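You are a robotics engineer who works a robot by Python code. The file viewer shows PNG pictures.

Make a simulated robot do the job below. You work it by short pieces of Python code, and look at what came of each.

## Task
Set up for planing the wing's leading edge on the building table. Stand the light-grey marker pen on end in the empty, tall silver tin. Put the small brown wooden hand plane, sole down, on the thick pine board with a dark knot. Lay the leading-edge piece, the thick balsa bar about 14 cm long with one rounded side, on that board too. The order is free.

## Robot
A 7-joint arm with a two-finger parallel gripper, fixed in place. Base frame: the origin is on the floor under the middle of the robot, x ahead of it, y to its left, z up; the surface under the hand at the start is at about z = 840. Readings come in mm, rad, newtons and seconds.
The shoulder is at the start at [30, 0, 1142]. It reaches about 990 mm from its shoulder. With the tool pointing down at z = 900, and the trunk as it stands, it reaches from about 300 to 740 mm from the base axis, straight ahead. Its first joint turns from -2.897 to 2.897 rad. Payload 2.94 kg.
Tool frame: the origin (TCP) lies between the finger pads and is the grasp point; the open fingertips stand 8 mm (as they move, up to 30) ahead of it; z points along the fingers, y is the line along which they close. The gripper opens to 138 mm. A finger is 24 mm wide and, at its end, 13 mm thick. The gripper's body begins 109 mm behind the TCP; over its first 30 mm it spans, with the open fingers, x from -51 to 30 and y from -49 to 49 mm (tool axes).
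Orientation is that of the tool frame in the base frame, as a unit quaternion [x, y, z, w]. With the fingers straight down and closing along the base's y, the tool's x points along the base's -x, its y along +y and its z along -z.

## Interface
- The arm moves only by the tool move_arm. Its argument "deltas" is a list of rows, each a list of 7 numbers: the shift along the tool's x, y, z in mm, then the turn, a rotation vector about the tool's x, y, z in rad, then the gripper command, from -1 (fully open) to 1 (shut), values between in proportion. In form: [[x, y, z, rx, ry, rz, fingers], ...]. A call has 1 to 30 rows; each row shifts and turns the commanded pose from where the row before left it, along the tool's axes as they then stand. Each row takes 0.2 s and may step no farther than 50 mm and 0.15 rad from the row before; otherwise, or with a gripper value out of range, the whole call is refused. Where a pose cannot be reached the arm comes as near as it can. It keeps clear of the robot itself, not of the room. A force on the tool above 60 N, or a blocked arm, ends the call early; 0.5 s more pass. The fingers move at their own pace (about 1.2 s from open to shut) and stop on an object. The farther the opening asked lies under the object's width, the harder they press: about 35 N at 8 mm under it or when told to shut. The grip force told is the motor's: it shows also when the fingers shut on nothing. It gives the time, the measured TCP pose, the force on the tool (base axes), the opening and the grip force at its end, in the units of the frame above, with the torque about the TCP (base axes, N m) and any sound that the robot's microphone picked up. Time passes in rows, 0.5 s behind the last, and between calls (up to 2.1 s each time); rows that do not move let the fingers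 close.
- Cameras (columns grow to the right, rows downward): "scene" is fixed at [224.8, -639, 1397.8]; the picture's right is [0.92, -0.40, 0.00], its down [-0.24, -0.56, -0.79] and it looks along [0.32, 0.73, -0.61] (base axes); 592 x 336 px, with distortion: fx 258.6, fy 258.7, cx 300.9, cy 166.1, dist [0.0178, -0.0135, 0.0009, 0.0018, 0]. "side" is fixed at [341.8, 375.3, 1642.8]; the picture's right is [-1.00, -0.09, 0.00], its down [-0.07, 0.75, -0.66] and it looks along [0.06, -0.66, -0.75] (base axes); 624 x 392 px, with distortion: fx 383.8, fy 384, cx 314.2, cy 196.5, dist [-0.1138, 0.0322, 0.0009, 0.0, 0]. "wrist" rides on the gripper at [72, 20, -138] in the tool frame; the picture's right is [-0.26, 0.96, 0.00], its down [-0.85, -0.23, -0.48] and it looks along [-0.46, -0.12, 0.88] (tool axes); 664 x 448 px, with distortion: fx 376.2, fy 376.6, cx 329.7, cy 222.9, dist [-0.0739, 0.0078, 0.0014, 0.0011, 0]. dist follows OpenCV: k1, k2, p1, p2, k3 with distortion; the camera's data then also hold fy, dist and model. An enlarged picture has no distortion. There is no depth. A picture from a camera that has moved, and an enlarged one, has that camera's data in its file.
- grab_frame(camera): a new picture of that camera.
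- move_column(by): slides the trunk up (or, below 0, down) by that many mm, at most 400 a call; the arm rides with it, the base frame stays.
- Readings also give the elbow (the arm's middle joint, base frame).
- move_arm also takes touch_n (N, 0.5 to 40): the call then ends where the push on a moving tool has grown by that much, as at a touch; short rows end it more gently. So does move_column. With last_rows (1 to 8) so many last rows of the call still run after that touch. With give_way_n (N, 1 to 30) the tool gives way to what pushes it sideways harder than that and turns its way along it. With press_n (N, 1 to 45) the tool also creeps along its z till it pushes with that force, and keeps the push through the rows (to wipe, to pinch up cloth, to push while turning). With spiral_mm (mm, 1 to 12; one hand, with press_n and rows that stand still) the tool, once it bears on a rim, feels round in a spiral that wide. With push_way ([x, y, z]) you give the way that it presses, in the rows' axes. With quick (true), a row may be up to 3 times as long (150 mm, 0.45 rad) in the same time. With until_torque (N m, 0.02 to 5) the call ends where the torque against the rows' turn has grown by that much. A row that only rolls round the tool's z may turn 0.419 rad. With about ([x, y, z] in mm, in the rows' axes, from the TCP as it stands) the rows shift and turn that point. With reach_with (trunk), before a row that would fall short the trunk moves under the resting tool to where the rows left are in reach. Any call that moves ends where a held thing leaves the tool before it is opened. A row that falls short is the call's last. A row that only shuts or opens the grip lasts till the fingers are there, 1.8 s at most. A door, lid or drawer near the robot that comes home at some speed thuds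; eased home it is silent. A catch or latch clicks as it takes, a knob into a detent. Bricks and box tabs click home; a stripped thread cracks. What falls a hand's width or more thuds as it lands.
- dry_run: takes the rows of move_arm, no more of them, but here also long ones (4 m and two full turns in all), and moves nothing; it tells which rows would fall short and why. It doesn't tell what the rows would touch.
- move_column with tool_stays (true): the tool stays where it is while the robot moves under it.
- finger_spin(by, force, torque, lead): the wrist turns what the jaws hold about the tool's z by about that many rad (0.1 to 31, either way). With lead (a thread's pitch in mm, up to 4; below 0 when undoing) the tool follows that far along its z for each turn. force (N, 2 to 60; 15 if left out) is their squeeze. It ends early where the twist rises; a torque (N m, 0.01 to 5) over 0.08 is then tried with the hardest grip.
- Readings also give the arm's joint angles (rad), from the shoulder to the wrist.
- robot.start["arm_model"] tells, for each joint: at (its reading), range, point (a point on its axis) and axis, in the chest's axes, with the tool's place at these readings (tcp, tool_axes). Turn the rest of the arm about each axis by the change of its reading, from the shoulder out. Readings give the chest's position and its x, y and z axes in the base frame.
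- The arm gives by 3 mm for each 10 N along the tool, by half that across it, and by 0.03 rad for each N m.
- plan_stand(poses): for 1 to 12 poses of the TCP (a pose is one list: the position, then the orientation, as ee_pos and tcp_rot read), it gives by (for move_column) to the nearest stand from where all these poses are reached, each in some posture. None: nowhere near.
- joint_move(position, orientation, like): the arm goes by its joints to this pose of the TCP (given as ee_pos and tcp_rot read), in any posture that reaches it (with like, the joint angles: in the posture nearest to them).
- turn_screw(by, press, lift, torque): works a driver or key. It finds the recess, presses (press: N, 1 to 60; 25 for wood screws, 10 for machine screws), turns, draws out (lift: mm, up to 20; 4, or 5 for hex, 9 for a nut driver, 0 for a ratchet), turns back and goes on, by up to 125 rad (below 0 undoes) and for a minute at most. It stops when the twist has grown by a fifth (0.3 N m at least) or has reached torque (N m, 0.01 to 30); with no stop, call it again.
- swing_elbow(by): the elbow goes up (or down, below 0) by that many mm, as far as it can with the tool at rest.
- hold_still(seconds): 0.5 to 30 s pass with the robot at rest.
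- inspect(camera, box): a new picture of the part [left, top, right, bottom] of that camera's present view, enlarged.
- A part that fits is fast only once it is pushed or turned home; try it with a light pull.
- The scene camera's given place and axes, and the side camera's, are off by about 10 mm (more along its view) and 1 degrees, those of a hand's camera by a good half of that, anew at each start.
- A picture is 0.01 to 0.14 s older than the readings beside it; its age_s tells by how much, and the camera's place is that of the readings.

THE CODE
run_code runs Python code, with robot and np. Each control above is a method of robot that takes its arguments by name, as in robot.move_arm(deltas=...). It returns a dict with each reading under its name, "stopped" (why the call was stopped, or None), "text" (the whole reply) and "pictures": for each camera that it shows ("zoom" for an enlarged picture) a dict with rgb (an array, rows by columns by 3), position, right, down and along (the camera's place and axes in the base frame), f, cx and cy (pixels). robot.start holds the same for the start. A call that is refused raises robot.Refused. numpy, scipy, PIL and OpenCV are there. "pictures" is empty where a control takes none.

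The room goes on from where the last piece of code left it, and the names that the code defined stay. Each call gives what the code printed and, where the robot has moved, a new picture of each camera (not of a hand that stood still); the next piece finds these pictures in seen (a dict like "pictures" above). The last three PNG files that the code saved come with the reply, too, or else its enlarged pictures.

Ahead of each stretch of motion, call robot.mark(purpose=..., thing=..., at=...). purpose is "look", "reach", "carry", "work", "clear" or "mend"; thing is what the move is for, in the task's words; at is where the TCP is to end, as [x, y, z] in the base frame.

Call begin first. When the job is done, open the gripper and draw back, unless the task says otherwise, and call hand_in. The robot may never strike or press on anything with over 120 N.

Request:
begin()

```text
The code runs in /workdir/runs/start0.
time: 0.0
ee_pos: [354.7, -309.7, 1204.3]
tcp_rot: [0.0, 1.0, 0.0, 0.0]
contact_force: [0.1, 0.6, 0.4]
moment: [0.02, 0.0, -0.02]
width: 137.8
gripper_force: 0.2
joint angles: [0.747, 0.178, -0.014, 1.527, 0.002, 1.438, -0.761]
elbow: [99.4, -64.4, 1490.7]
trunk travel left (down, up): [-362.0, 92.0]
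chest position: [1.1, -0.2, 1142.2]
chest axes: [[1.0, -0.0002, 0.0], [0.0002, 1.0, 0.0], [0.0, 0.0, 1.0]]
at 0 s; pictures: scene, wrist, side
```

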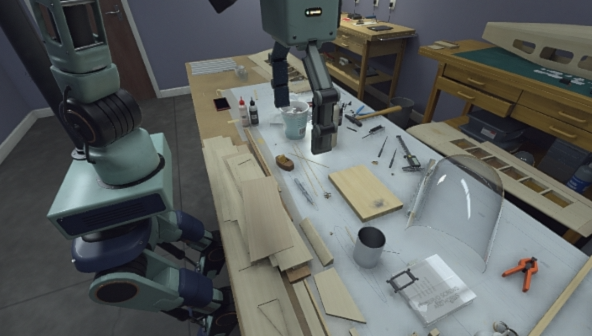

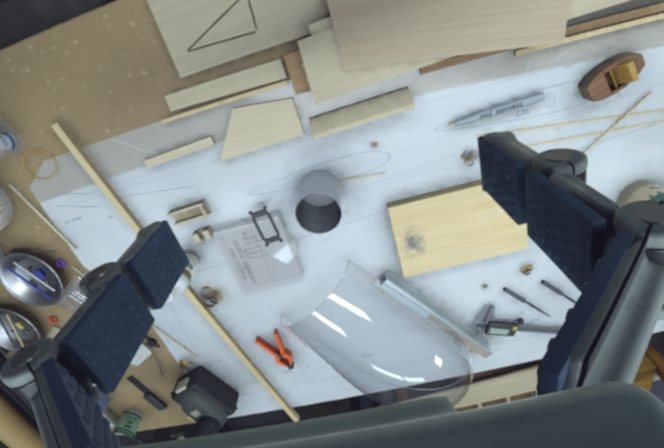

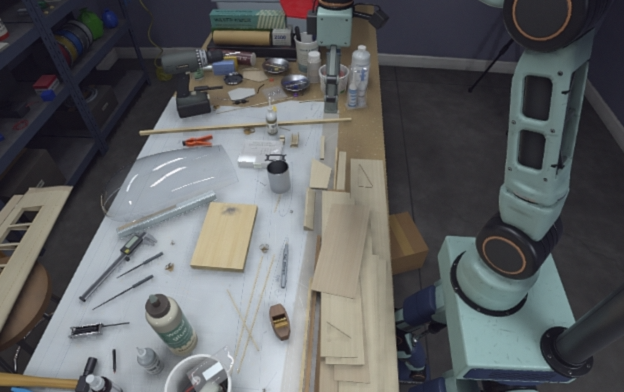

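```python
import numpy as np, cv2
from PIL import Image
S=robot.start
print(S.keys())
for k,p in S['pictures'].items():
    print(k,{a:(b if a!='rgb' else b.shape) for a,b in p.items()})
print(S['arm_model'])
Z={}
def zoom(cam,box,name):
    r=robot.inspect(camera=cam,box=box)
    p=r['pictures']['zoom']; Z[name]=p
    Image.fromarray(p['rgb']).save(name+'.png')
    print(name,{a:(b if a!='rgb' else b.shape) for a,b in p.items()})
    return p
zoom('side',[180,130,380,360],'s1')
zoom('scene',[255,135,425,330],'c1')
zoom('wrist',[270,20,664,290],'w1')
```

```text
dict_keys(['stopped', 'text', 'time', 'ee_pos', 'tcp_rot', 'contact_force', 'moment', 'width', 'gripper_force', 'joint angles', 'elbow', 'trunk travel left (down, up)', 'chest position', 'chest axes', 'pictures', 'arm_model'])
scene {'position': array([ 224.8, -639. , 1397.8]), 'right': array([ 0.9167, -0.3995,  0.    ]), 'down': array([-0.2435, -0.5589, -0.7927]), 'along': array([ 0.3167,  0.7267, -0.6096]), 'f': 258.6, 'cx': 300.9, 'cy': 166.1, 'fy': 258.7, 'dist': array([ 0.0178, -0.0135,  0.0009,  0.0018,  0.    ]), 'model': 'radial', 'age_s': 0.045, 'rgb': (336, 592, 3)}
wrist {'position': array([ 281.6, -289.1, 1342.6]), 'right': array([2.619e-01, 9.651e-01, 1.000e-04]), 'down': array([ 0.8487, -0.2305,  0.476 ]), 'along': array([ 0.4594, -0.1246, -0.8794]), 'f': 376.2, 'cx': 329.7, 'cy': 222.9, 'fy': 376.6, 'dist': array([-0.0739,  0.0078,  0.0014,  0.0011,  0.    ]), 'model': 'radial', 'age_s': 0.031, 'rgb': (448, 664, 3)}
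side {'position': array([ 341.8,  375.3, 1642.8]), 'right': array([-0.9958, -0.0918,  0.    ]), 'down': array([-0.069 ,  0.7484, -0.6597]), 'along': array([ 0.0606, -0.6569, -0.7515]), 'f': 383.8, 'cx': 314.2, 'cy': 196.5, 'fy': 384.0, 'dist': array([-0.1138,  0.0322,  0.0009,  0.    ,  0.    ]), 'model': 'radial', 'age_s': 0.042, 'rgb': (392, 624, 3)}
{'at': [0.747, 0.1775, -0.01396, 1.52681, 0.00244, 1.43728, -0.76096], 'range': [[-2.86234, 2.86234], [-1.46608, 2.05949], [-2.56563, 2.56563], [0.03491, 2.56563], [-2.86234, 2.86234], [-2.00713, 2.00713], [-3.00197, 3.00197]], 'point': [[30.0, 0.0, -140.0], [30.0, 0.0, 0.0], [44.0, -13.0, 106.3], [101.0, -66.4, 348.3], [184.8, -146.1, 367.3], [355.5, -308.8, 335.6], [355.5, -308.8, 265.6]], 'axis': [[0.0, 0.0, -1.0], [0.6795, 0.7337, 0.0], [0.1296, -0.12, 0.9843], [0.6895, 0.7242, -0.0025], [0.7176, -0.6836, -0.1331], [0.6898, 0.724, -0.0001], [0.0, -0.0001, -1.0]], 'slides': [False, False, False, False, False, False, False], 'tcp': [355.5, -308.8, 63.6], 'tool_axes': [[-1.0, 0.0002, 0.0], [0.0002, 1.0, -0.0001], [0.0, -0.0001, -1.0]]}
s1 {'position': array([ 341.8,  375.3, 1642.8]), 'right': array([-0.9958, -0.0918,  0.    ]), 'down': array([-0.069 ,  0.7484, -0.6597]), 'along': array([ 0.0606, -0.6569, -0.7515]), 'f': 630.3, 'cx': 370.6, 'cy': 111.1, 'age_s': 0.042, 'rgb': (388, 624, 3)}
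c1 {'position': array([ 224.8, -639. , 1397.8]), 'right': array([ 0.9167, -0.3995,  0.    ]), 'down': array([-0.2435, -0.5589, -0.7927]), 'along': array([ 0.3167,  0.7267, -0.6096]), 'f': 446.3, 'cx': 229.1, 'cy': 53.6, 'age_s': 0.045, 'rgb': (335, 592, 3)}
w1 {'position': array([ 281.6, -289.1, 1342.6]), 'right': array([2.619e-01, 9.651e-01, 1.000e-04]), 'down': array([ 0.8487, -0.2305,  0.476 ]), 'along': array([ 0.4594, -0.1246, -0.8794]), 'f': 575.7, 'cx': 101.9, 'cy': 338.6, 'age_s': 0.031, 'rgb': (447, 664, 3)}
at 0 s; pictures: s1.png, c1.png, w1.png
```

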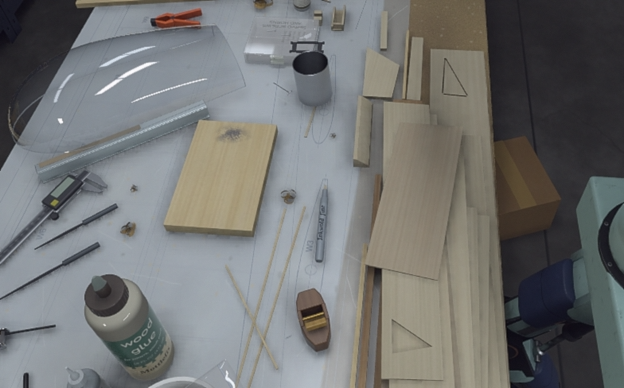

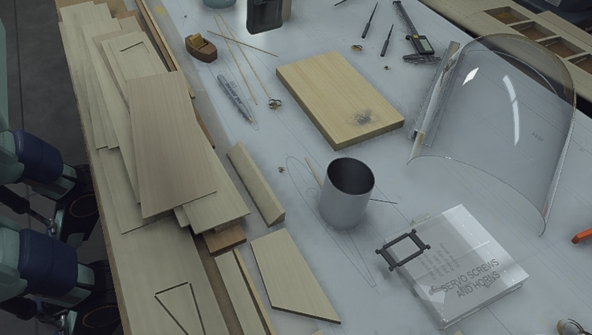

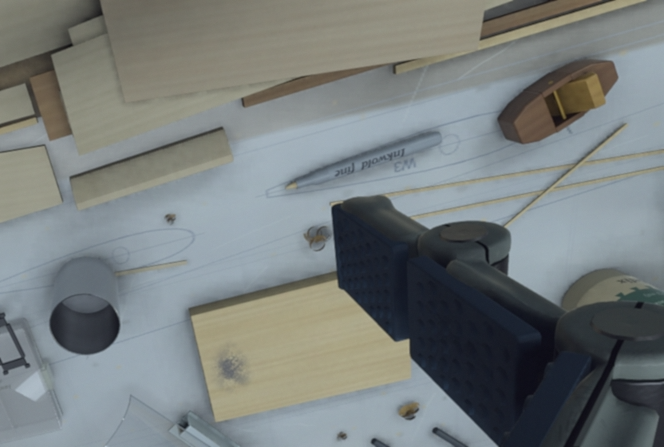

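```python
zoom('wrist',[435,70,565,150],'wpen')
zoom('wrist',[565,35,664,115],'wplane')
zoom('wrist',[290,70,430,160],'wbar')
```

```text
wpen {'position': array([ 281.6, -289.1, 1342.6]), 'right': array([2.619e-01, 9.651e-01, 1.000e-04]), 'down': array([ 0.8487, -0.2305,  0.476 ]), 'along': array([ 0.4594, -0.1246, -0.8794]), 'f': 1795.3, 'cx': -506.6, 'cy': 779.9, 'age_s': 0.031, 'rgb': (447, 664, 3)}
wplane {'position': array([ 281.6, -289.1, 1342.6]), 'right': array([2.619e-01, 9.651e-01, 1.000e-04]), 'down': array([ 0.8487, -0.2305,  0.476 ]), 'along': array([ 0.4594, -0.1246, -0.8794]), 'f': 1820.7, 'cx': -1113.6, 'cy': 988.6, 'age_s': 0.031, 'rgb': (447, 664, 3)}
wbar {'position': array([ 281.6, -289.1, 1342.6]), 'right': array([2.619e-01, 9.651e-01, 1.000e-04]), 'down': array([ 0.8487, -0.2305,  0.476 ]), 'along': array([ 0.4594, -0.1246, -0.8794]), 'f': 1754.1, 'cx': 188.0, 'cy': 733.4, 'age_s': 0.031, 'rgb': (447, 664, 3)}
at 0 s; pictures: wpen.png, wplane.png, wbar.png
```

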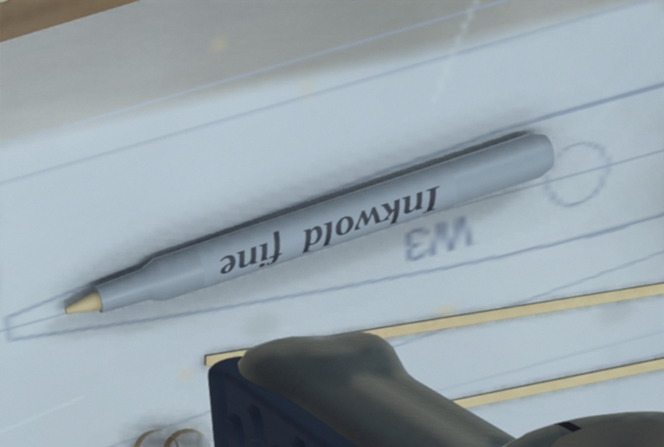

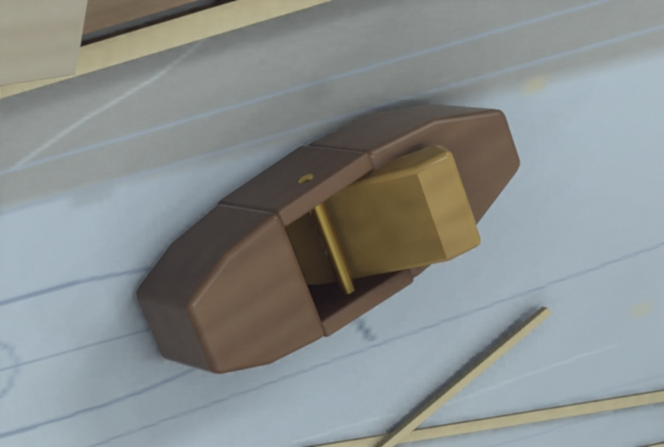

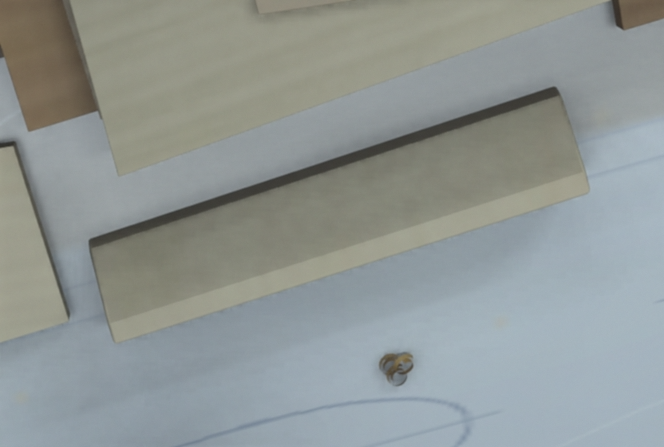

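```python
zoom('side',[250,235,320,297],'spen')
zoom('side',[245,295,315,350],'splane')
zoom('side',[255,150,345,240],'sbar')
```

```text
spen {'position': array([ 341.8,  375.3, 1642.8]), 'right': array([-0.9958, -0.0918,  0.    ]), 'down': array([-0.069 ,  0.7484, -0.6597]), 'along': array([ 0.0606, -0.6569, -0.7515]), 'f': 2367.3, 'cx': 493.8, 'cy': -237.7, 'age_s': 0.042, 'rgb': (388, 624, 3)}
splane {'position': array([ 341.8,  375.3, 1642.8]), 'right': array([-0.9958, -0.0918,  0.    ]), 'down': array([-0.069 ,  0.7484, -0.6597]), 'along': array([ 0.0606, -0.6569, -0.7515]), 'f': 2590.5, 'cx': 547.8, 'cy': -668.8, 'age_s': 0.042, 'rgb': (388, 624, 3)}
sbar {'position': array([ 341.8,  375.3, 1642.8]), 'right': array([-0.9958, -0.0918,  0.    ]), 'down': array([-0.069 ,  0.7484, -0.6597]), 'along': array([ 0.0606, -0.6569, -0.7515]), 'f': 1649.6, 'cx': 373.4, 'cy': 200.6, 'age_s': 0.042, 'rgb': (388, 624, 3)}
at 0 s; pictures: spen.png, splane.png, sbar.png
```

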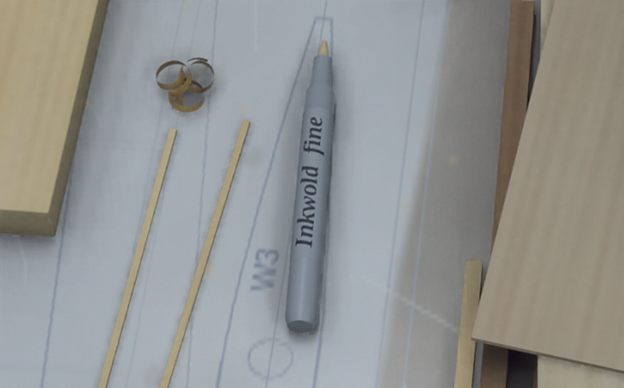

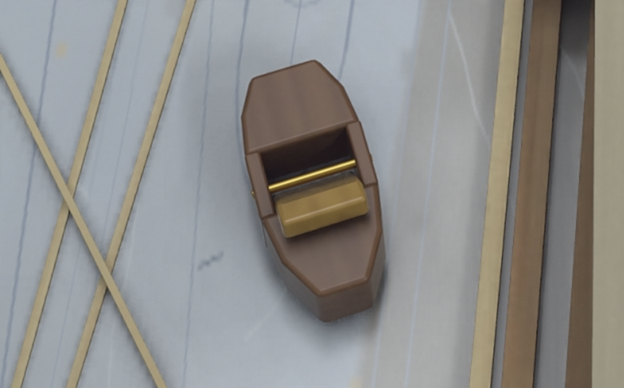

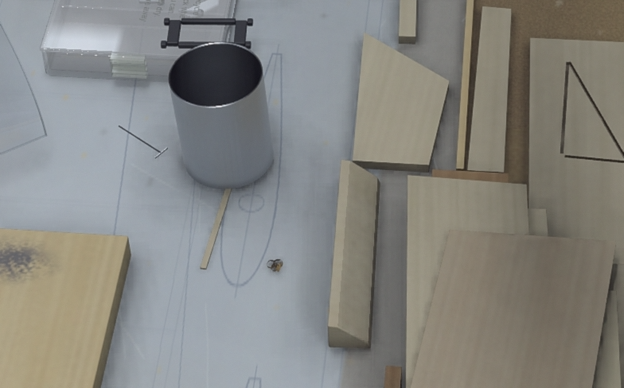

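```python
zoom('scene',[265,145,335,215],'cpen')
zoom('scene',[290,205,400,280],'cbar')
zoom('scene',[315,155,415,230],'cboard')
```

```text
cpen {'position': array([ 224.8, -639. , 1397.8]), 'right': array([ 0.9167, -0.3995,  0.    ]), 'down': array([-0.2435, -0.5589, -0.7927]), 'along': array([ 0.3167,  0.7267, -0.6096]), 'f': 1236.2, 'cx': 300.5, 'cy': 100.8, 'age_s': 0.045, 'rgb': (335, 592, 3)}
cbar {'position': array([ 224.8, -639. , 1397.8]), 'right': array([ 0.9167, -0.3995,  0.    ]), 'down': array([-0.2435, -0.5589, -0.7927]), 'along': array([ 0.3167,  0.7267, -0.6096]), 'f': 1157.2, 'cx': 99.9, 'cy': -173.0, 'age_s': 0.045, 'rgb': (335, 592, 3)}
cboard {'position': array([ 224.8, -639. , 1397.8]), 'right': array([ 0.9167, -0.3995,  0.    ]), 'down': array([-0.2435, -0.5589, -0.7927]), 'along': array([ 0.3167,  0.7267, -0.6096]), 'f': 1155.9, 'cx': 10.8, 'cy': 49.4, 'age_s': 0.045, 'rgb': (335, 592, 3)}
at 0 s; pictures: cpen.png, cbar.png, cboard.png
```

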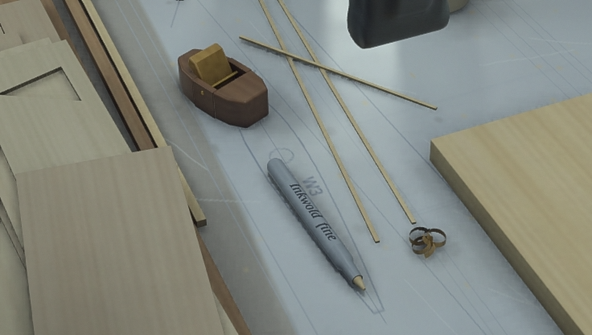

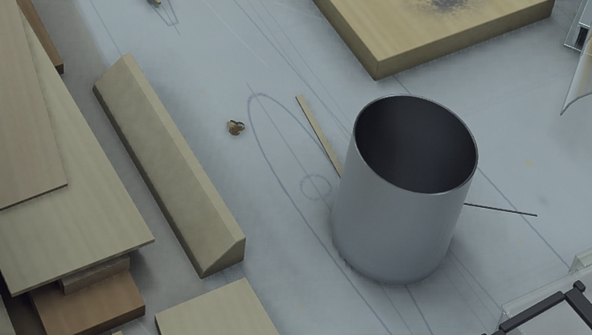

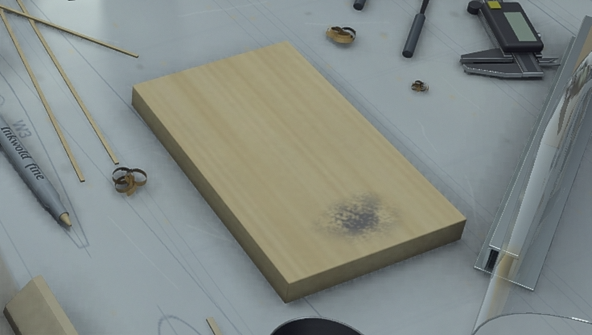

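```python
zoom('scene',[305,238,355,272],'cbar2')
zoom('side',[290,205,335,237],'sbar2')
zoom('wrist',[280,160,535,290],'wtin')
```

```text
cbar2 {'position': array([ 224.8, -639. , 1397.8]), 'right': array([ 0.9167, -0.3995,  0.    ]), 'down': array([-0.2435, -0.5589, -0.7927]), 'along': array([ 0.3167,  0.7267, -0.6096]), 'f': 2555.1, 'cx': 9.7, 'cy': -707.4, 'age_s': 0.045, 'rgb': (335, 592, 3)}
sbar2 {'position': array([ 341.8,  375.3, 1642.8]), 'right': array([-0.9958, -0.0918,  0.    ]), 'down': array([-0.069 ,  0.7484, -0.6597]), 'along': array([ 0.0606, -0.6569, -0.7515]), 'f': 4655.6, 'cx': 332.4, 'cy': -103.7, 'age_s': 0.042, 'rgb': (388, 624, 3)}
wtin {'position': array([ 281.6, -289.1, 1342.6]), 'right': array([2.619e-01, 9.651e-01, 1.000e-04]), 'down': array([ 0.8487, -0.2305,  0.476 ]), 'along': array([ 0.4594, -0.1246, -0.8794]), 'f': 960.7, 'cx': 127.3, 'cy': 218.4, 'age_s': 0.031, 'rgb': (447, 664, 3)}
at 0 s; pictures: cbar2.png, sbar2.png, wtin.png
```

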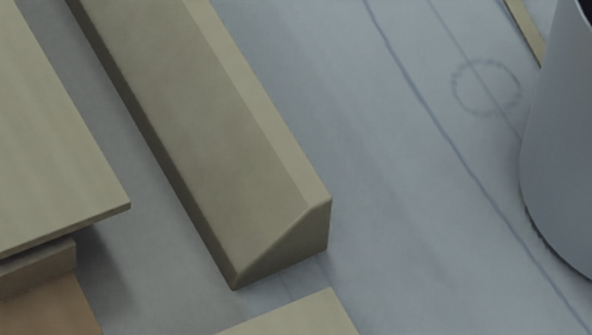

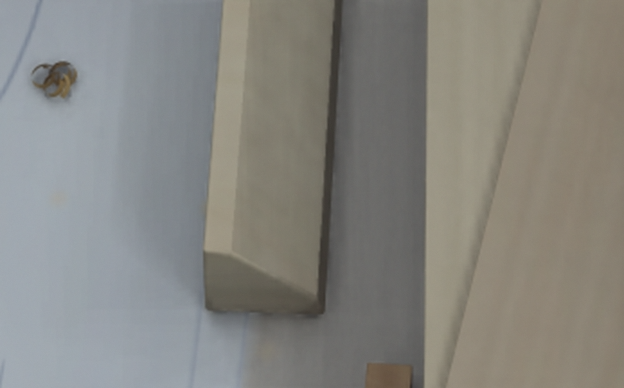

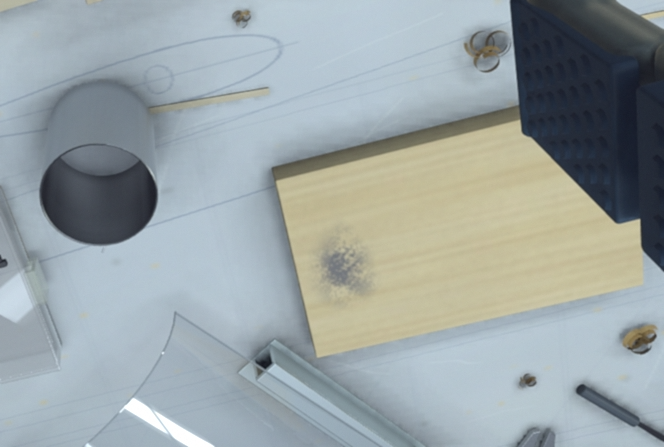

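```python
zoom('side',[175,190,295,280],'sboard')
zoom('wrist',[130,40,330,190],'wothers')
zoom('side',[120,270,330,392],'sleft')
```

```text
sboard {'position': array([ 341.8,  375.3, 1642.8]), 'right': array([-0.9958, -0.0918,  0.    ]), 'down': array([-0.069 ,  0.7484, -0.6597]), 'along': array([ 0.0606, -0.6569, -0.7515]), 'f': 1625.7, 'cx': 653.2, 'cy': 28.2, 'age_s': 0.042, 'rgb': (388, 624, 3)}
wothers {'position': array([ 281.6, -289.1, 1342.6]), 'right': array([2.619e-01, 9.651e-01, 1.000e-04]), 'down': array([ 0.8487, -0.2305,  0.476 ]), 'along': array([ 0.4594, -0.1246, -0.8794]), 'f': 1063.3, 'cx': 626.5, 'cy': 539.9, 'age_s': 0.031, 'rgb': (447, 664, 3)}
sleft {'position': array([ 341.8,  375.3, 1642.8]), 'right': array([-0.9958, -0.0918,  0.    ]), 'down': array([-0.069 ,  0.7484, -0.6597]), 'along': array([ 0.0606, -0.6569, -0.7515]), 'f': 1080.9, 'cx': 578.1, 'cy': -200.2, 'age_s': 0.042, 'rgb': (388, 624, 3)}
at 0 s; pictures: sboard.png, wothers.png, sleft.png
```

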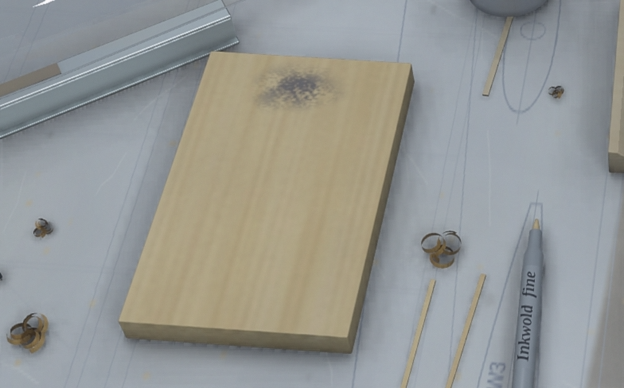

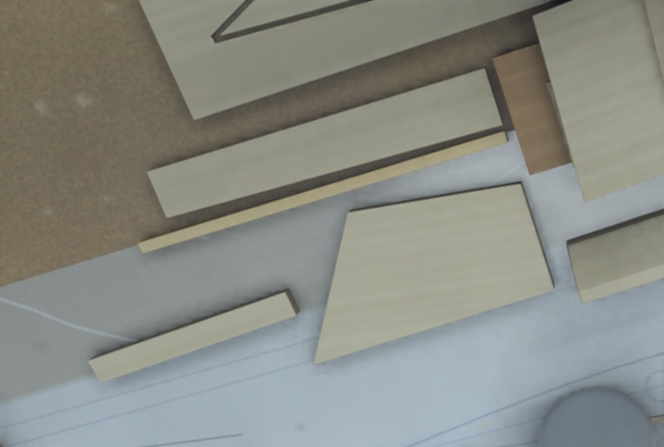

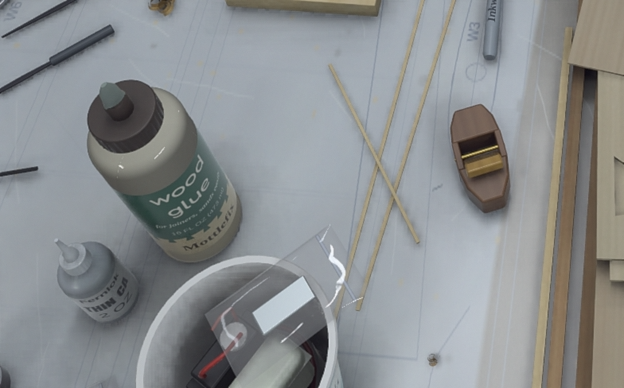

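```python
from scipy.optimize import least_squares
from scipy.spatial.transform import Rotation as R, Slerp
np.set_printoptions(precision=1,suppress=True,linewidth=160)
obs={
'pentip':[('wpen',66,310),('spen',324,41),('cpen',363,290)],
'A':[('wtin',275,180),('sboard',411,64),('cboard',288,283)],
'B':[('wtin',317,357),('sboard',211,52),('cboard',466,220)],
'C':[('wtin',643,285),('sboard',119,322),('cboard',288,41)],
'D':[('sboard',349,338),('cboard',132,87)],
'Ab':[('wtin',272,167),('cboard',286,303)],
'Db':[('sboard',350,353),('cboard',132,105)],
'st1':[('wpen',206,360),('spen',246,122),('cpen',377,241)],
'st2':[('spen',173,130),('cpen',414,222)],
'st3':[('wtin',268,91),('sbar',203,268),('cbar',299,97)],
'st4':[('wplane',546,312),('sleft',418,241),('cpen',240,38)],
'barT-':[('wbar',114,342),('sbar',342,160),('cbar2',331,198)],
'barT+':[('wbar',590,192),('sbar2',204,251),('cbar',130,53)],
'plF-':[('wplane',191,307),('splane',317,60),('cpen',247,102)],
'plF+':[('wplane',214,371),('splane',251,77),('cpen',267,89)],
'plR-':[('wplane',502,111),('splane',368,281)],
'plR+':[('wplane',520,164),('splane',319,295)],
'sheet':[('wbar',119,176),('sbar',408,177),('cbar2',130,204)],
'quad1':[('wothers',315,363),('sbar',364,34)],
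'quad2':[('wbar',69,319),('cbar2',331,287),('sbar',353,160)],
}
def camof(n): return {'w':0,'s':1,'c':2}[n[0]]
def Rm(p): return np.array([p['right'],p['down'],p['along']]).T
CORR=np.zeros((3,6))
def pose(n,corr=None):
    c=(CORR if corr is None else corr)[camof(n)]; p=Z[n]
    return p['position']+Rm(p)@c[:3], Rm(p)@R.from_rotvec(c[3:]).as_matrix()
def proj(n,X,corr=None):
    o,M=pose(n,corr); p=Z[n]; v=(np.asarray(X)-o)@M
    return np.stack([p['cx']+p['f']*v[...,0]/v[...,2],p['cy']+p['f']*v[...,1]/v[...,2]],-1)
def ray(n,u,v):
    o,M=pose(n); p=Z[n]; d=M@np.array([(u-p['cx'])/p['f'],(v-p['cy'])/p['f'],1]); return o,d/np.linalg.norm(d)
def onz(n,u,v,z):
    o,d=ray(n,u,v); return o+d*(z-o[2])/d[2]
def tri(l):
    A=np.zeros((3,3));b=np.zeros(3)
    for n,u,v in l:
        o,d=ray(n,u,v);P=np.eye(3)-np.outer(d,d);A+=P;b+=P@o
    return np.linalg.solve(A,b)
names=list(obs)
X0=np.array([tri(obs[k]) for k in names])
for k,x in zip(names,X0): print(k,x)
def res(v):
    c=v[:18].reshape(3,6); zt=v[18]; X=v[19:].reshape(-1,3); r=[]
    for k,x in zip(names,X):
        for n,u,w in obs[k]:
            r+=list((proj(n,x,c)-[u,w])/1.5)
    for i,s in enumerate([0.55,1,1]):
        r+=list(c[i,:3]/(np.array([6,6,10])*s))+list(c[i,3:]/(0.011*s))
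    for k,h in [('Ab',0),('Db',0),('st1',2),('st2',2),('st3',1.5)]:
        r.append((X[names.index(k),2]-zt-h)/0.8)
    r.append((zt-840)/4)
    for k in 'BCD': r.append((X[names.index(k),2]-X[names.index('A'),2])/0.5)
    return np.array(r)
sol=least_squares(res,np.r_[np.zeros(18),840,X0.ravel()],x_scale='jac')
CORR=sol.x[:18].reshape(3,6).copy()
print(sol.cost, CORR[:,:3],np.degrees(CORR[:,3:]),sol.x[18])
PX=dict(zip(names,sol.x[19:].reshape(-1,3)))
cov=np.linalg.inv(sol.jac.T@sol.jac); sd=np.sqrt(np.diag(cov))
for i,k in enumerate(names): print(k,PX[k],sd[19+3*i:22+3*i],[proj(n,PX[k])-[u,w] for n,u,w in obs[k]])
```

```text
pentip [ 458.6 -168.   841.2]
A [ 554.9 -272.9  849.8]
B [ 688.4 -273.   847.5]
C [685.2 -71.2 852.3]
D [559.6 -73.3 857.3]
Ab [ 555.2 -272.7  831. ]
Db [561.2 -73.6 839.9]
st1 [ 485.7 -129.7  836.9]
st2 [ 522.8 -124.2  840. ]
st3 [ 506.6 -265.5  833.1]
st4 [481.9 110.2 843.9]
barT- [ 425.  -347.2  853.5]
barT+ [ 419.4 -210.4  856.6]
plF- [449.4   9.3 862.3]
plF+ [468.4  17.1 861.9]
plR- [415.   79.7 857.4]
plR+ [428.9  85.5 857.5]
sheet [ 380.1 -332.1  858.6]
quad1 [ 420.1 -489.7  829. ]
quad2 [ 418.9 -360.1  839.7]
15.847264863442124 [[ 0.3  2.9 -1.3]
 [ 6.9 -1.4 -3.9]
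 [-1.4  3.6 12.8]] [[-0.3 -0.2  0.4]
 [ 0.1  0.5  0.2]
 [-0.4 -1.5  0.2]] 839.0232488103317
pentip [ 447.2 -169.7  845.6] [3.9 3.7 3.6] [array([-0.2, -0.2]), array([0.5, 0.3]), array([ 1. , -0.8])]
A [ 540.5 -273.2  857.1] [4.2 3.7 3.6] [array([1., 0.]), array([0.3, 0.3]), array([0.5, 1.2])]
B [ 669.8 -272.7  857. ] [4.9 4.  3.6] [array([ 0.1, -0.1]), array([ 0. , -0.5]), array([-0. , -0.3])]
C [669.4 -74.  857.1] [4.9 4.3 3.6] [array([-0. , -0.4]), array([-0.9, -0.7]), array([-0.9,  0.2])]
D [539.1 -74.7 857. ] [4.3 4.1 3.6] [array([-0.2, -0.3]), array([-0.4, -0.1])]
Ab [ 541.3 -273.   839.1] [4.3 3.8 3.6] [array([0.3, 0.4]), array([-0.3,  0.6])]
Db [540.8 -74.9 839.3] [4.3 4.1 3.6] [array([0.3, 0.5]), array([0.6, 0.3])]
st1 [ 473.9 -131.8  840.8] [4.  3.8 3.5] [array([0.4, 0.2]), array([ 0.5, -0.3]), array([0.3, 0.2])]
st2 [ 502.5 -125.4  840.9] [4.1 3.9 3.6] [array([-0.1, -0.2]), array([-0.3, -0.1])]
st3 [ 493.4 -266.   840.5] [4.1 3.7 3.6] [array([-0.1, -0.2]), array([-0., -0.]), array([ 0.1, -0.2])]
st4 [471.3 108.2 844.1] [4.3 4.8 3.8] [array([-0.3, -0.2]), array([0.1, 0.4]), array([ 0.3, -1.3])]
barT- [ 413.3 -346.6  861.4] [3.8 3.6 3.6] [array([ 0.2, -0.1]), array([-0.2, -0.4]), array([0. , 0.1])]
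barT+ [ 408.5 -211.6  861.2] [3.8 3.5 3.4] [array([-0.5,  0. ]), array([0. , 0.2]), array([-0. , -0.9])]
plF- [438.6   7.1 863.1] [4.  4.2 3.5] [array([-0.3, -1.2]), array([-2.3, -0.7]), array([-1.7,  0.1])]
plF+ [457.7  14.6 862.2] [4.  4.3 3.5] [array([0.6, 1.7]), array([1.9, 0.5]), array([0.1, 1.4])]
plR- [412.4  76.8 862. ] [4.  4.5 3.6] [array([-0. , -0.3]), array([-0.4, -0.1])]
plR+ [426.2  82.5 862.3] [4.1 4.6 3.6] [array([0.1, 0.7]), array([0.9, 0.3])]
sheet [ 369.5 -332.   865. ] [3.7 3.5 3.6] [array([-0.1, -1. ]), array([-0.2, -0.2]), array([ 0.8, -0.2])]
quad1 [ 411.  -483.2  845.9] [4.1 4.6 5. ] [array([-0. , -0.1]), array([-0.2, -0.1])]
quad2 [ 407.4 -359.1  847.4] [3.9 3.7 3.7] [array([-0.5,  0.9]), array([-0.7, -0. ]), array([-0.2,  0.8])]
at 0 s; pictures: none, as the robot has not moved
```

```python
zt=839
# tin rim
rim={'wtin':[(40,195),(158,197),(100,144),(102,245),(60,156),(140,160)],
     'sbar':[(168,78),(264,72),(217,42),(214,107)],
     'cbar':[(353,132),(478,158),(402,95),(430,194)]}
def rr(v):
    r=[]
    for n,l in rim.items():
        for u,w in l:
            x=onz(n,u,w,v[2]); r.append(np.hypot(*(x[:2]-v[:2]))-v[3])
    return r
s=least_squares(rr,[490,-360,930,32]); print('tin',s.x,s.fun)
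print('tin base', onz('sbar',228,189,zt),onz('cbar',390,285,zt),onz('wtin',103,80,zt))
print('pen back',tri([('wpen',550,155),('spen',301,326),('cpen',274,163)]))
for n,a,b in [('spen',(291,260),(325,262)),('wpen',(400,183),(411,223))]:
    print('pen sides',onz(n,*a,845),onz(n,*b,845))
print('bar bottom -y end',onz('cbar2',328,248,zt),onz('cbar2',233,290,zt),onz('wbar',90,240,zt))
print('bar bottom +y end',onz('sbar2',206,311,zt),onz('sbar2',323,316,zt),onz('wbar',556,87,zt))
def ony(n,u,v,P,nn):
    o,d=ray(n,u,v); return o+d*((P-o)@nn)/(d@nn)
nn=PX['barT+']-PX['barT-']
for uv in [(331,198),(309,209),(238,275),(233,290),(328,248)]: print(ony('cbar2',*uv,PX['barT-'],nn))
for uv in [(204,251),(232,253),(317,296),(323,316),(206,311)]: print(ony('sbar2',*uv,PX['barT+'],nn))
print('plane top outline')
for uv in [(317,60),(341,84),(358,121),(376,183),(382,229),(368,281),(319,295),(282,262),(261,218),(245,155),(242,118),(251,77)]: print(onz('splane',*uv,862.5))
print('w')
for uv in [(191,307),(221,263),(277,214),(369,153),(436,121),(502,111),(520,164),(413,280),(326,337),(268,363),(214,371)]: print(onz('wplane',*uv,862.5))
print('bottom',[onz('wplane',*uv,zt) for uv in [(137,292),(167,250),(219,203),(304,146),(370,114)]])
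print('wedge',tri([('wplane',448,152),('splane',364,196)]),tri([('wplane',480,243),('splane',283,222)]))
print('sheets', tri([('wbar',258,13),('sbar',449,230),('cbar',67,185)]), tri([('spen',472,339),('cpen',171,147)]))
print('glue base',onz('sleft',197,225,zt), 'tub',onz('sleft',240,256,950))
zoom('scene',[225,75,345,175],'cleft')
zoom('scene',[255,20,360,165],'cgrip')
zoom('side',[300,0,400,120],'sgrip')
```

```text
tin [ 494.3 -362.9  916.    29.4] [ 0.   0.6 -0.6 -0.9 -0.4 -0.5  0.9  1.   0.1 -0.1  0.5  0.2 -0.5 -0.2]
tin base [ 487.5 -334.7  839. ] [ 475.8 -387.4  839. ] [ 462.9 -353.1  839. ]
pen back [439.8 -41.4 846.4]
pen sides [446.9 -69.3 845. ] [433.9 -69.6 845. ]
pen sides [437.5 -78.8 845. ] [449.1 -76.3 845. ]
bar bottom -y end [ 414.4 -345.9  839. ] [ 389.1 -346.7  839. ] [ 389.2 -347.4  839. ]
bar bottom +y end [ 408.6 -212.4  839. ] [ 383.5 -213.3  839. ] [ 383.9 -212.3  839. ]
[ 413.3 -346.6  861.4]
[ 407.5 -346.8  860.9]
[ 389.7 -347.5  846.1]
[ 388.6 -347.5  840.6]
[ 413.9 -346.7  840.5]
[ 408.6 -211.6  861.3]
[ 402.7 -211.9  861. ]
[ 384.8 -212.5  847.1]
[ 383.5 -212.6  840. ]
[ 408.5 -211.7  840. ]
plane top outline
[438.    7.  862.5]
[429.1  14.5 862.5]
[422.1  26.5 862.5]
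[413.8  46.2 862.5]
[410.   60.6 862.5]
[412.3  77.1 862.5]
[426.5  82.6 862.5]
[439.3  73.5 862.5]
[447.8  60.3 862.5]
[456.   40.7 862.5]
[458.9  28.6 862.5]
[458.3  14.6 862.5]
w
[439.1   7.6 862.5]
[430.2  14.1 862.5]
[422.   26.6 862.5]
[413.5  46.9 862.5]
[410.4  61.6 862.5]
[412.3  76.5 862.5]
[426.   82.4 862.5]
[447.3  60.6 862.5]
[455.9  41.  862.5]
[458.7  27.4 862.5]
[457.   14.2 862.5]
bottom [array([439. ,   8.2, 839. ]), array([430.2,  15.2, 839. ]), array([422. ,  27.4, 839. ]), array([413.7,  47.2, 839. ]), array([410.4,  62.5, 839. ])]
wedge [415.3  56.  875.1] [438.8  66.1 874.9]
sheets [ 340.3 -286.7  868.2] [374.2 -28.3 871.9]
glue base [637.  108.6 839. ] tub [562.7 161.8 950. ]
cleft {'position': array([ 224.8, -639. , 1397.8]), 'right': array([ 0.9, -0.4,  0. ]), 'down': array([-0.2, -0.6, -0.8]), 'along': array([ 0.3,  0.7, -0.6]), 'f': 866.7, 'cx': 349.4, 'cy': 304.8, 'age_s': 0.045, 'rgb': (335, 592, 3)}
cgrip {'position': array([ 224.8, -639. , 1397.8]), 'right': array([ 0.9, -0.4,  0. ]), 'down': array([-0.2, -0.6, -0.8]), 'along': array([ 0.3,  0.7, -0.6]), 'f': 598.4, 'cx': 280.8, 'cy': 337.0, 'age_s': 0.045, 'rgb': (335, 592, 3)}
sgrip {'position': array([ 341.8,  375.3, 1642.8]), 'right': array([-1. , -0.1,  0. ]), 'down': array([-0.1,  0.7, -0.7]), 'along': array([ 0.1, -0.7, -0.8]), 'f': 1174.5, 'cx': 198.2, 'cy': 623.5, 'age_s': 0.042, 'rgb': (388, 624, 3)}
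at 0 s; pictures: cleft.png, cgrip.png, sgrip.png
```

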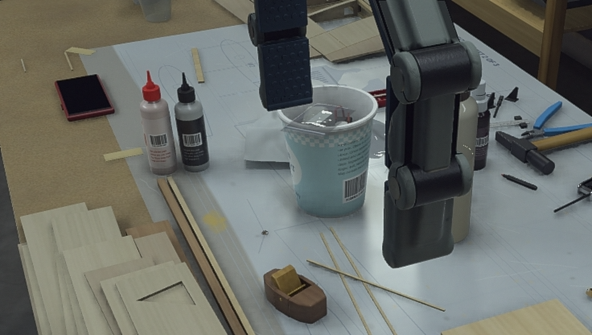

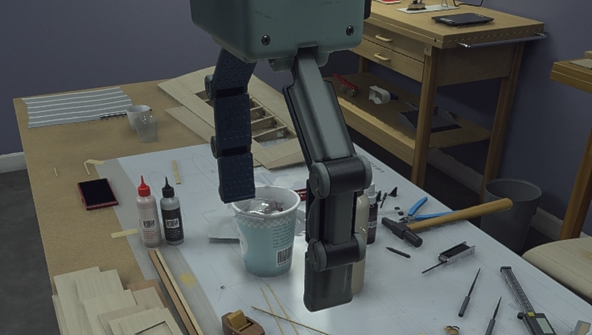

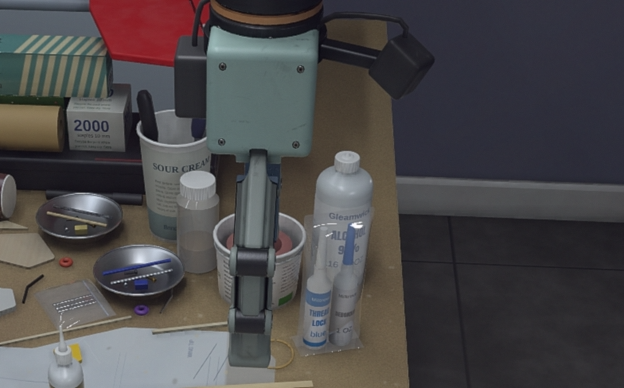

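```python
print('sheet edge',[onz('wbar',*uv,865) for uv in [(119,176),(360,88),(600,2)]],[onz('sbar2',*uv,865) for uv in [(428,5),(425,380)]])
def Rtool(yaw_deg,tilt_deg=0):
    # tool x along base +y turned by yaw; tilt swings tool z toward that direction
    a=np.radians(yaw_deg); x=np.array([-np.sin(a),np.cos(a),0]); z=np.array([0,0,-1.]); y=np.cross(z,x)
    return R.from_matrix(np.array([x,y,z]).T)*R.from_rotvec([0,np.radians(tilt_deg),0])
def gcmd(w): return float(np.clip(1-2*w/138,-1,1))
CMD={'p':np.array(S['ee_pos'],float),'R':R.from_quat(S['tcp_rot']),'w':138.}
LAST=S
def path_rows(way,vmax=40,wmax=0.12,blend=30,nmin=2,start=None):
    """way: list of (p,R,w). A blended path with eased ends."""
    st=start or CMD
    P=[st['p']]+[np.array(w[0],float) for w in way]; Rs=[st['R']]+[w[1] for w in way]; W=[st['w']]+[w[2] for w in way]
    d=[max(np.linalg.norm(P[i+1]-P[i])/vmax,(Rs[i].inv()*Rs[i+1]).magnitude()/wmax,1e-3) for i in range(len(way))]
    t=np.r_[0,np.cumsum(d)]; T=t[-1]
    sl=Slerp(t,R.concatenate(Rs)); P=np.array(P)
    ramp=min(2.0,T); n=max(nmin,int(np.ceil(T+ramp)))
    tt=np.linspace(0,1,2001); a=min(0.5,ramp/(T+ramp)); v=np.minimum(1,np.minimum(tt,1-tt)/a); s=np.cumsum(v); s=(s-s[0])/(s[-1]-s[0])*T
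    ss=np.interp(np.arange(1,n+1)/n,tt,s); out=[]
    for q in ss:
        h=min(blend/vmax,q,T-q); qs=np.clip(q+np.linspace(-h,h,15),0,T)
        p=np.array([np.interp(qs,t,P[:,k]).mean() for k in range(3)])
        out.append((p,sl(qs).mean(),np.interp(q,t,W)))
    return to_rows(out,st),out
def to_rows(out,st=None):
    st=st or CMD; p0,R0=st['p'],st['R']; rows=[]
    for p,Rr,w in out:
        rows.append([float(x) for x in np.r_[R0.inv().apply(p-p0),(R0.inv()*Rr).as_rotvec(),gcmd(w)]]); p0,R0=p,Rr
    return rows
def report(r):
    global LAST; LAST=r
    print(r['text'])
    print('  err pos',np.array(r['ee_pos'])-CMD['p'],'rot deg',np.degrees((R.from_quat(r['tcp_rot'])*CMD['R'].inv()).as_rotvec()).round(2).tolist())
def run(out,**kw):
    r=robot.move_arm(deltas=to_rows(out),**kw)
    CMD.update(p=out[-1][0],R=out[-1][1],w=out[-1][2])
    report(r)
    if r['stopped']: CMD.update(p=np.array(r['ee_pos'],float),R=R.from_quat(r['tcp_rot']))
    return r
Rbar=Rtool(2.1)
rows,out=path_rows([([399,-279,985],Rbar,31),([399,-279,925],Rbar,31)])
print(len(rows)); print(robot.dry_run(deltas=rows)['text'])
# later poses
seq=[([399,-279,872],Rbar,31),([399,-279,950],Rbar,31),([637,-185,950],Rtool(0),31),([637,-185,890],Rtool(0),31),([435,45,950],Rtool(22.7),50),([435,45,875],Rtool(22.7),50),([577,-125,895],Rtool(0),50),([446,-160,930],Rtool(3.3,45),30),([446,-160,870],Rtool(3.3,45),30),([470,-260,1050],Rtool(3.3,0),30),([494,-335,1060],Rtool(3.3,-45),30),([494,-335,950],Rtool(3.3,-45),30)]
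print(robot.dry_run(deltas=to_rows([(np.array(a,float),b,c) for a,b,c in seq]))['text'])
```

```text
sheet edge [array([ 369.7, -332.1,  865. ]), array([ 365.3, -265.4,  865. ]), array([ 361.5, -202. ,  865. ])] [array([ 366.2, -280.1,  865. ]), array([ 359.8, -179.9,  865. ])]
17
every row is in reach
every row is in reach
at 0 s; pictures: scene, wrist, side
```

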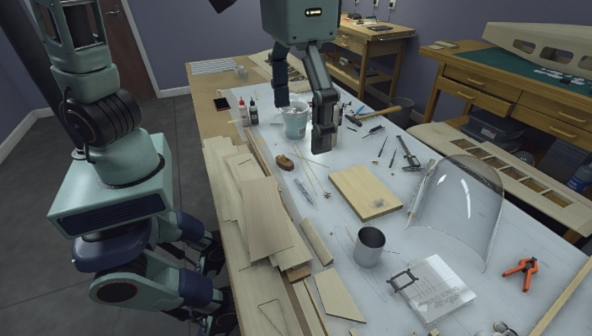

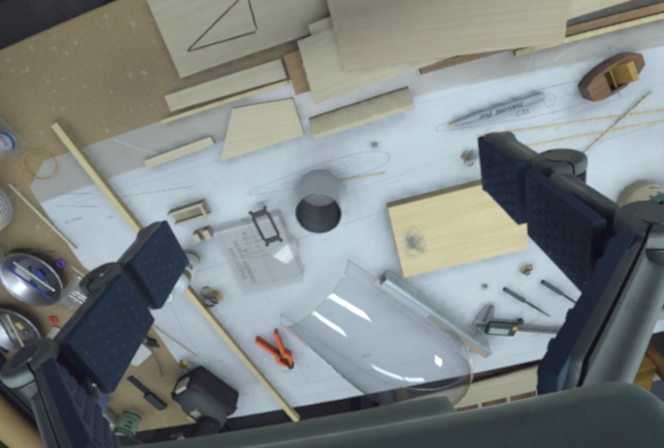

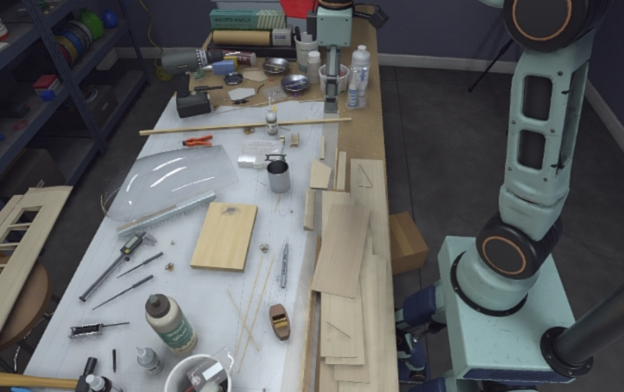

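```python
robot.mark(purpose='reach',thing='leading-edge piece (thick balsa bar)',at=[399,-279,872])
rows,out=path_rows([([399,-279,985],Rbar,32),([399,-279,920],Rbar,32)])
r=run(out)
zoom('wrist',[220,90,480,330],'h1w')
zoom('side',[280,160,345,235],'s_h1')
zoom('scene',[280,185,355,272],'c_h1')
```

```text
time: 3.9
ee_pos: [399.6, -279.1, 921.5]
tcp_rot: [0.696, 0.718, 0.001, -0.001]
contact_force: [-0.7, -0.4, 0.1]
moment: [0.0, -0.01, 0.0]
width: 31.6
gripper_force: 0.1
joint angles: [0.508, 0.529, -0.173, 1.908, 0.136, 0.716, 0.775]
elbow: [209.7, -106.9, 1434.5]
joints allow a turn about the tool's z of: [2.967, -4.712]
trunk travel left (down, up): [-362.0, 92.0]
chest position: [1.1, -0.2, 1142.2]
chest axes: [[1.0, 0.0, 0.0], [0.0, 1.0, 0.0], [0.0, 0.0, 1.0]]
  err pos [ 0.6 -0.1  1.5] rot deg [0.16, 0.0, -0.32]
h1w {'position': array([ 416. , -205.5, 1058.5]), 'right': array([ 1. , -0.2, -0. ]), 'down': array([-0.2, -0.9,  0.5]), 'along': array([-0.1, -0.5, -0.9]), 'f': 688.0, 'cx': 293.8, 'cy': 248.3, 'age_s': 0.036, 'rgb': (447, 664, 3)}
s_h1 {'position': array([ 341.8,  375.3, 1642.8]), 'right': array([-1. , -0.1,  0. ]), 'down': array([-0.1,  0.7, -0.7]), 'along': array([ 0.1, -0.7, -0.8]), 'f': 1985.8, 'cx': 320.7, 'cy': 189.0, 'age_s': 0.047, 'rgb': (388, 624, 3)}
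c_h1 {'position': array([ 224.8, -639. , 1397.8]), 'right': array([ 0.9, -0.4,  0. ]), 'down': array([-0.2, -0.6, -0.8]), 'along': array([ 0.3,  0.7, -0.6]), 'f': 999.3, 'cx': 232.1, 'cy': -73.0, 'age_s': 0.017, 'rgb': (335, 592, 3)}
at 4 s; pictures: scene, wrist, side, h1w.png, s_h1.png, c_h1.png
```

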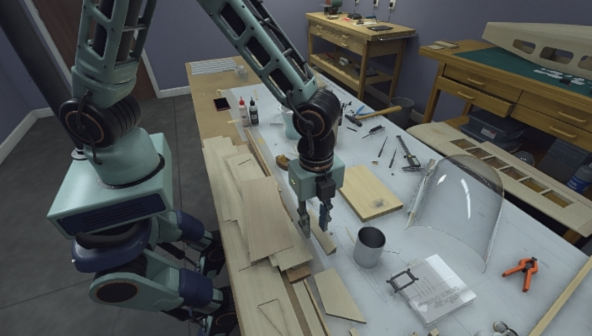

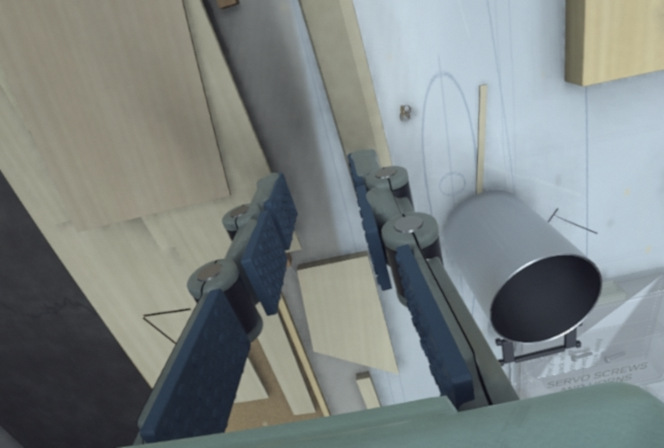

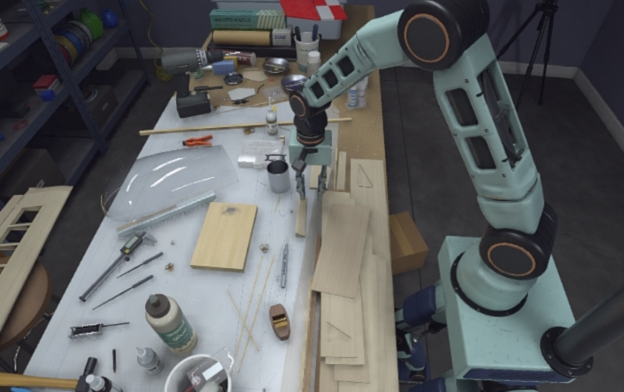

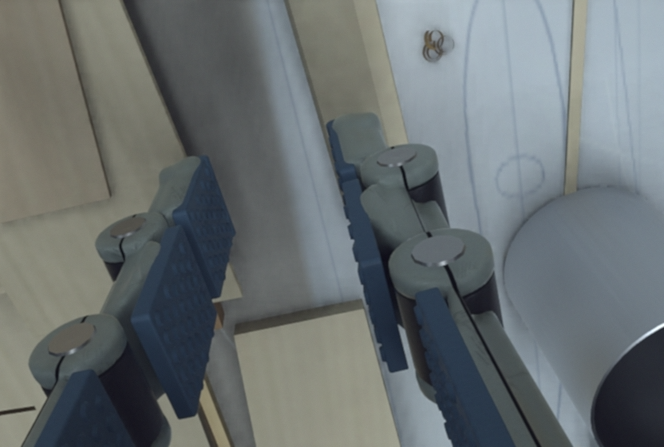

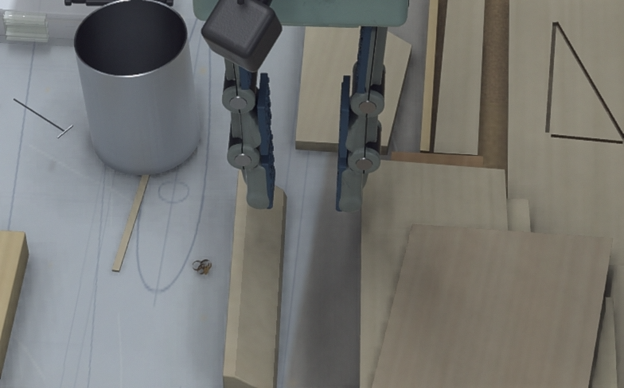

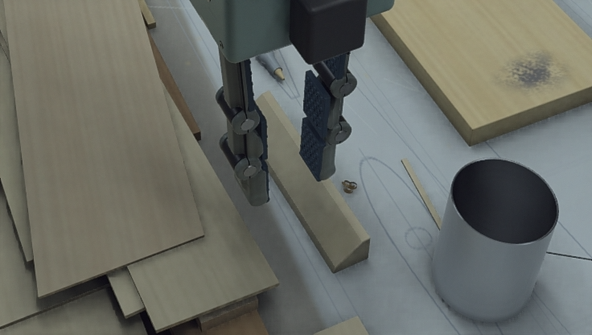

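```python
ims=[]
for c in ['side','scene']:
    a=S['pictures'][c]['rgb'].astype(float); b=seen[c]['rgb'].astype(float)
    d=np.clip(np.abs(a-b)*4,0,255).astype(np.uint8)
    ims.append(cv2.resize(d,(936,560)))
Image.fromarray(np.vstack(ims)).save('diff.png')
zoom('wrist',[200,0,664,390],'h1w2')
zoom('side',[255,160,345,250],'sbar3')
```

```text
h1w2 {'position': array([ 416. , -205.5, 1058.5]), 'right': array([ 1. , -0.2, -0. ]), 'down': array([-0.2, -0.9,  0.5]), 'along': array([-0.1, -0.5, -0.9]), 'f': 397.1, 'cx': 276.2, 'cy': 257.9, 'age_s': 0.036, 'rgb': (447, 664, 3)}
sbar3 {'position': array([ 341.8,  375.3, 1642.8]), 'right': array([-1. , -0.1,  0. ]), 'down': array([-0.1,  0.7, -0.7]), 'along': array([ 0.1, -0.7, -0.8]), 'f': 1649.6, 'cx': 373.4, 'cy': 157.4, 'age_s': 0.047, 'rgb': (388, 624, 3)}
at 4 s; pictures: diff.png, h1w2.png, sbar3.png
```

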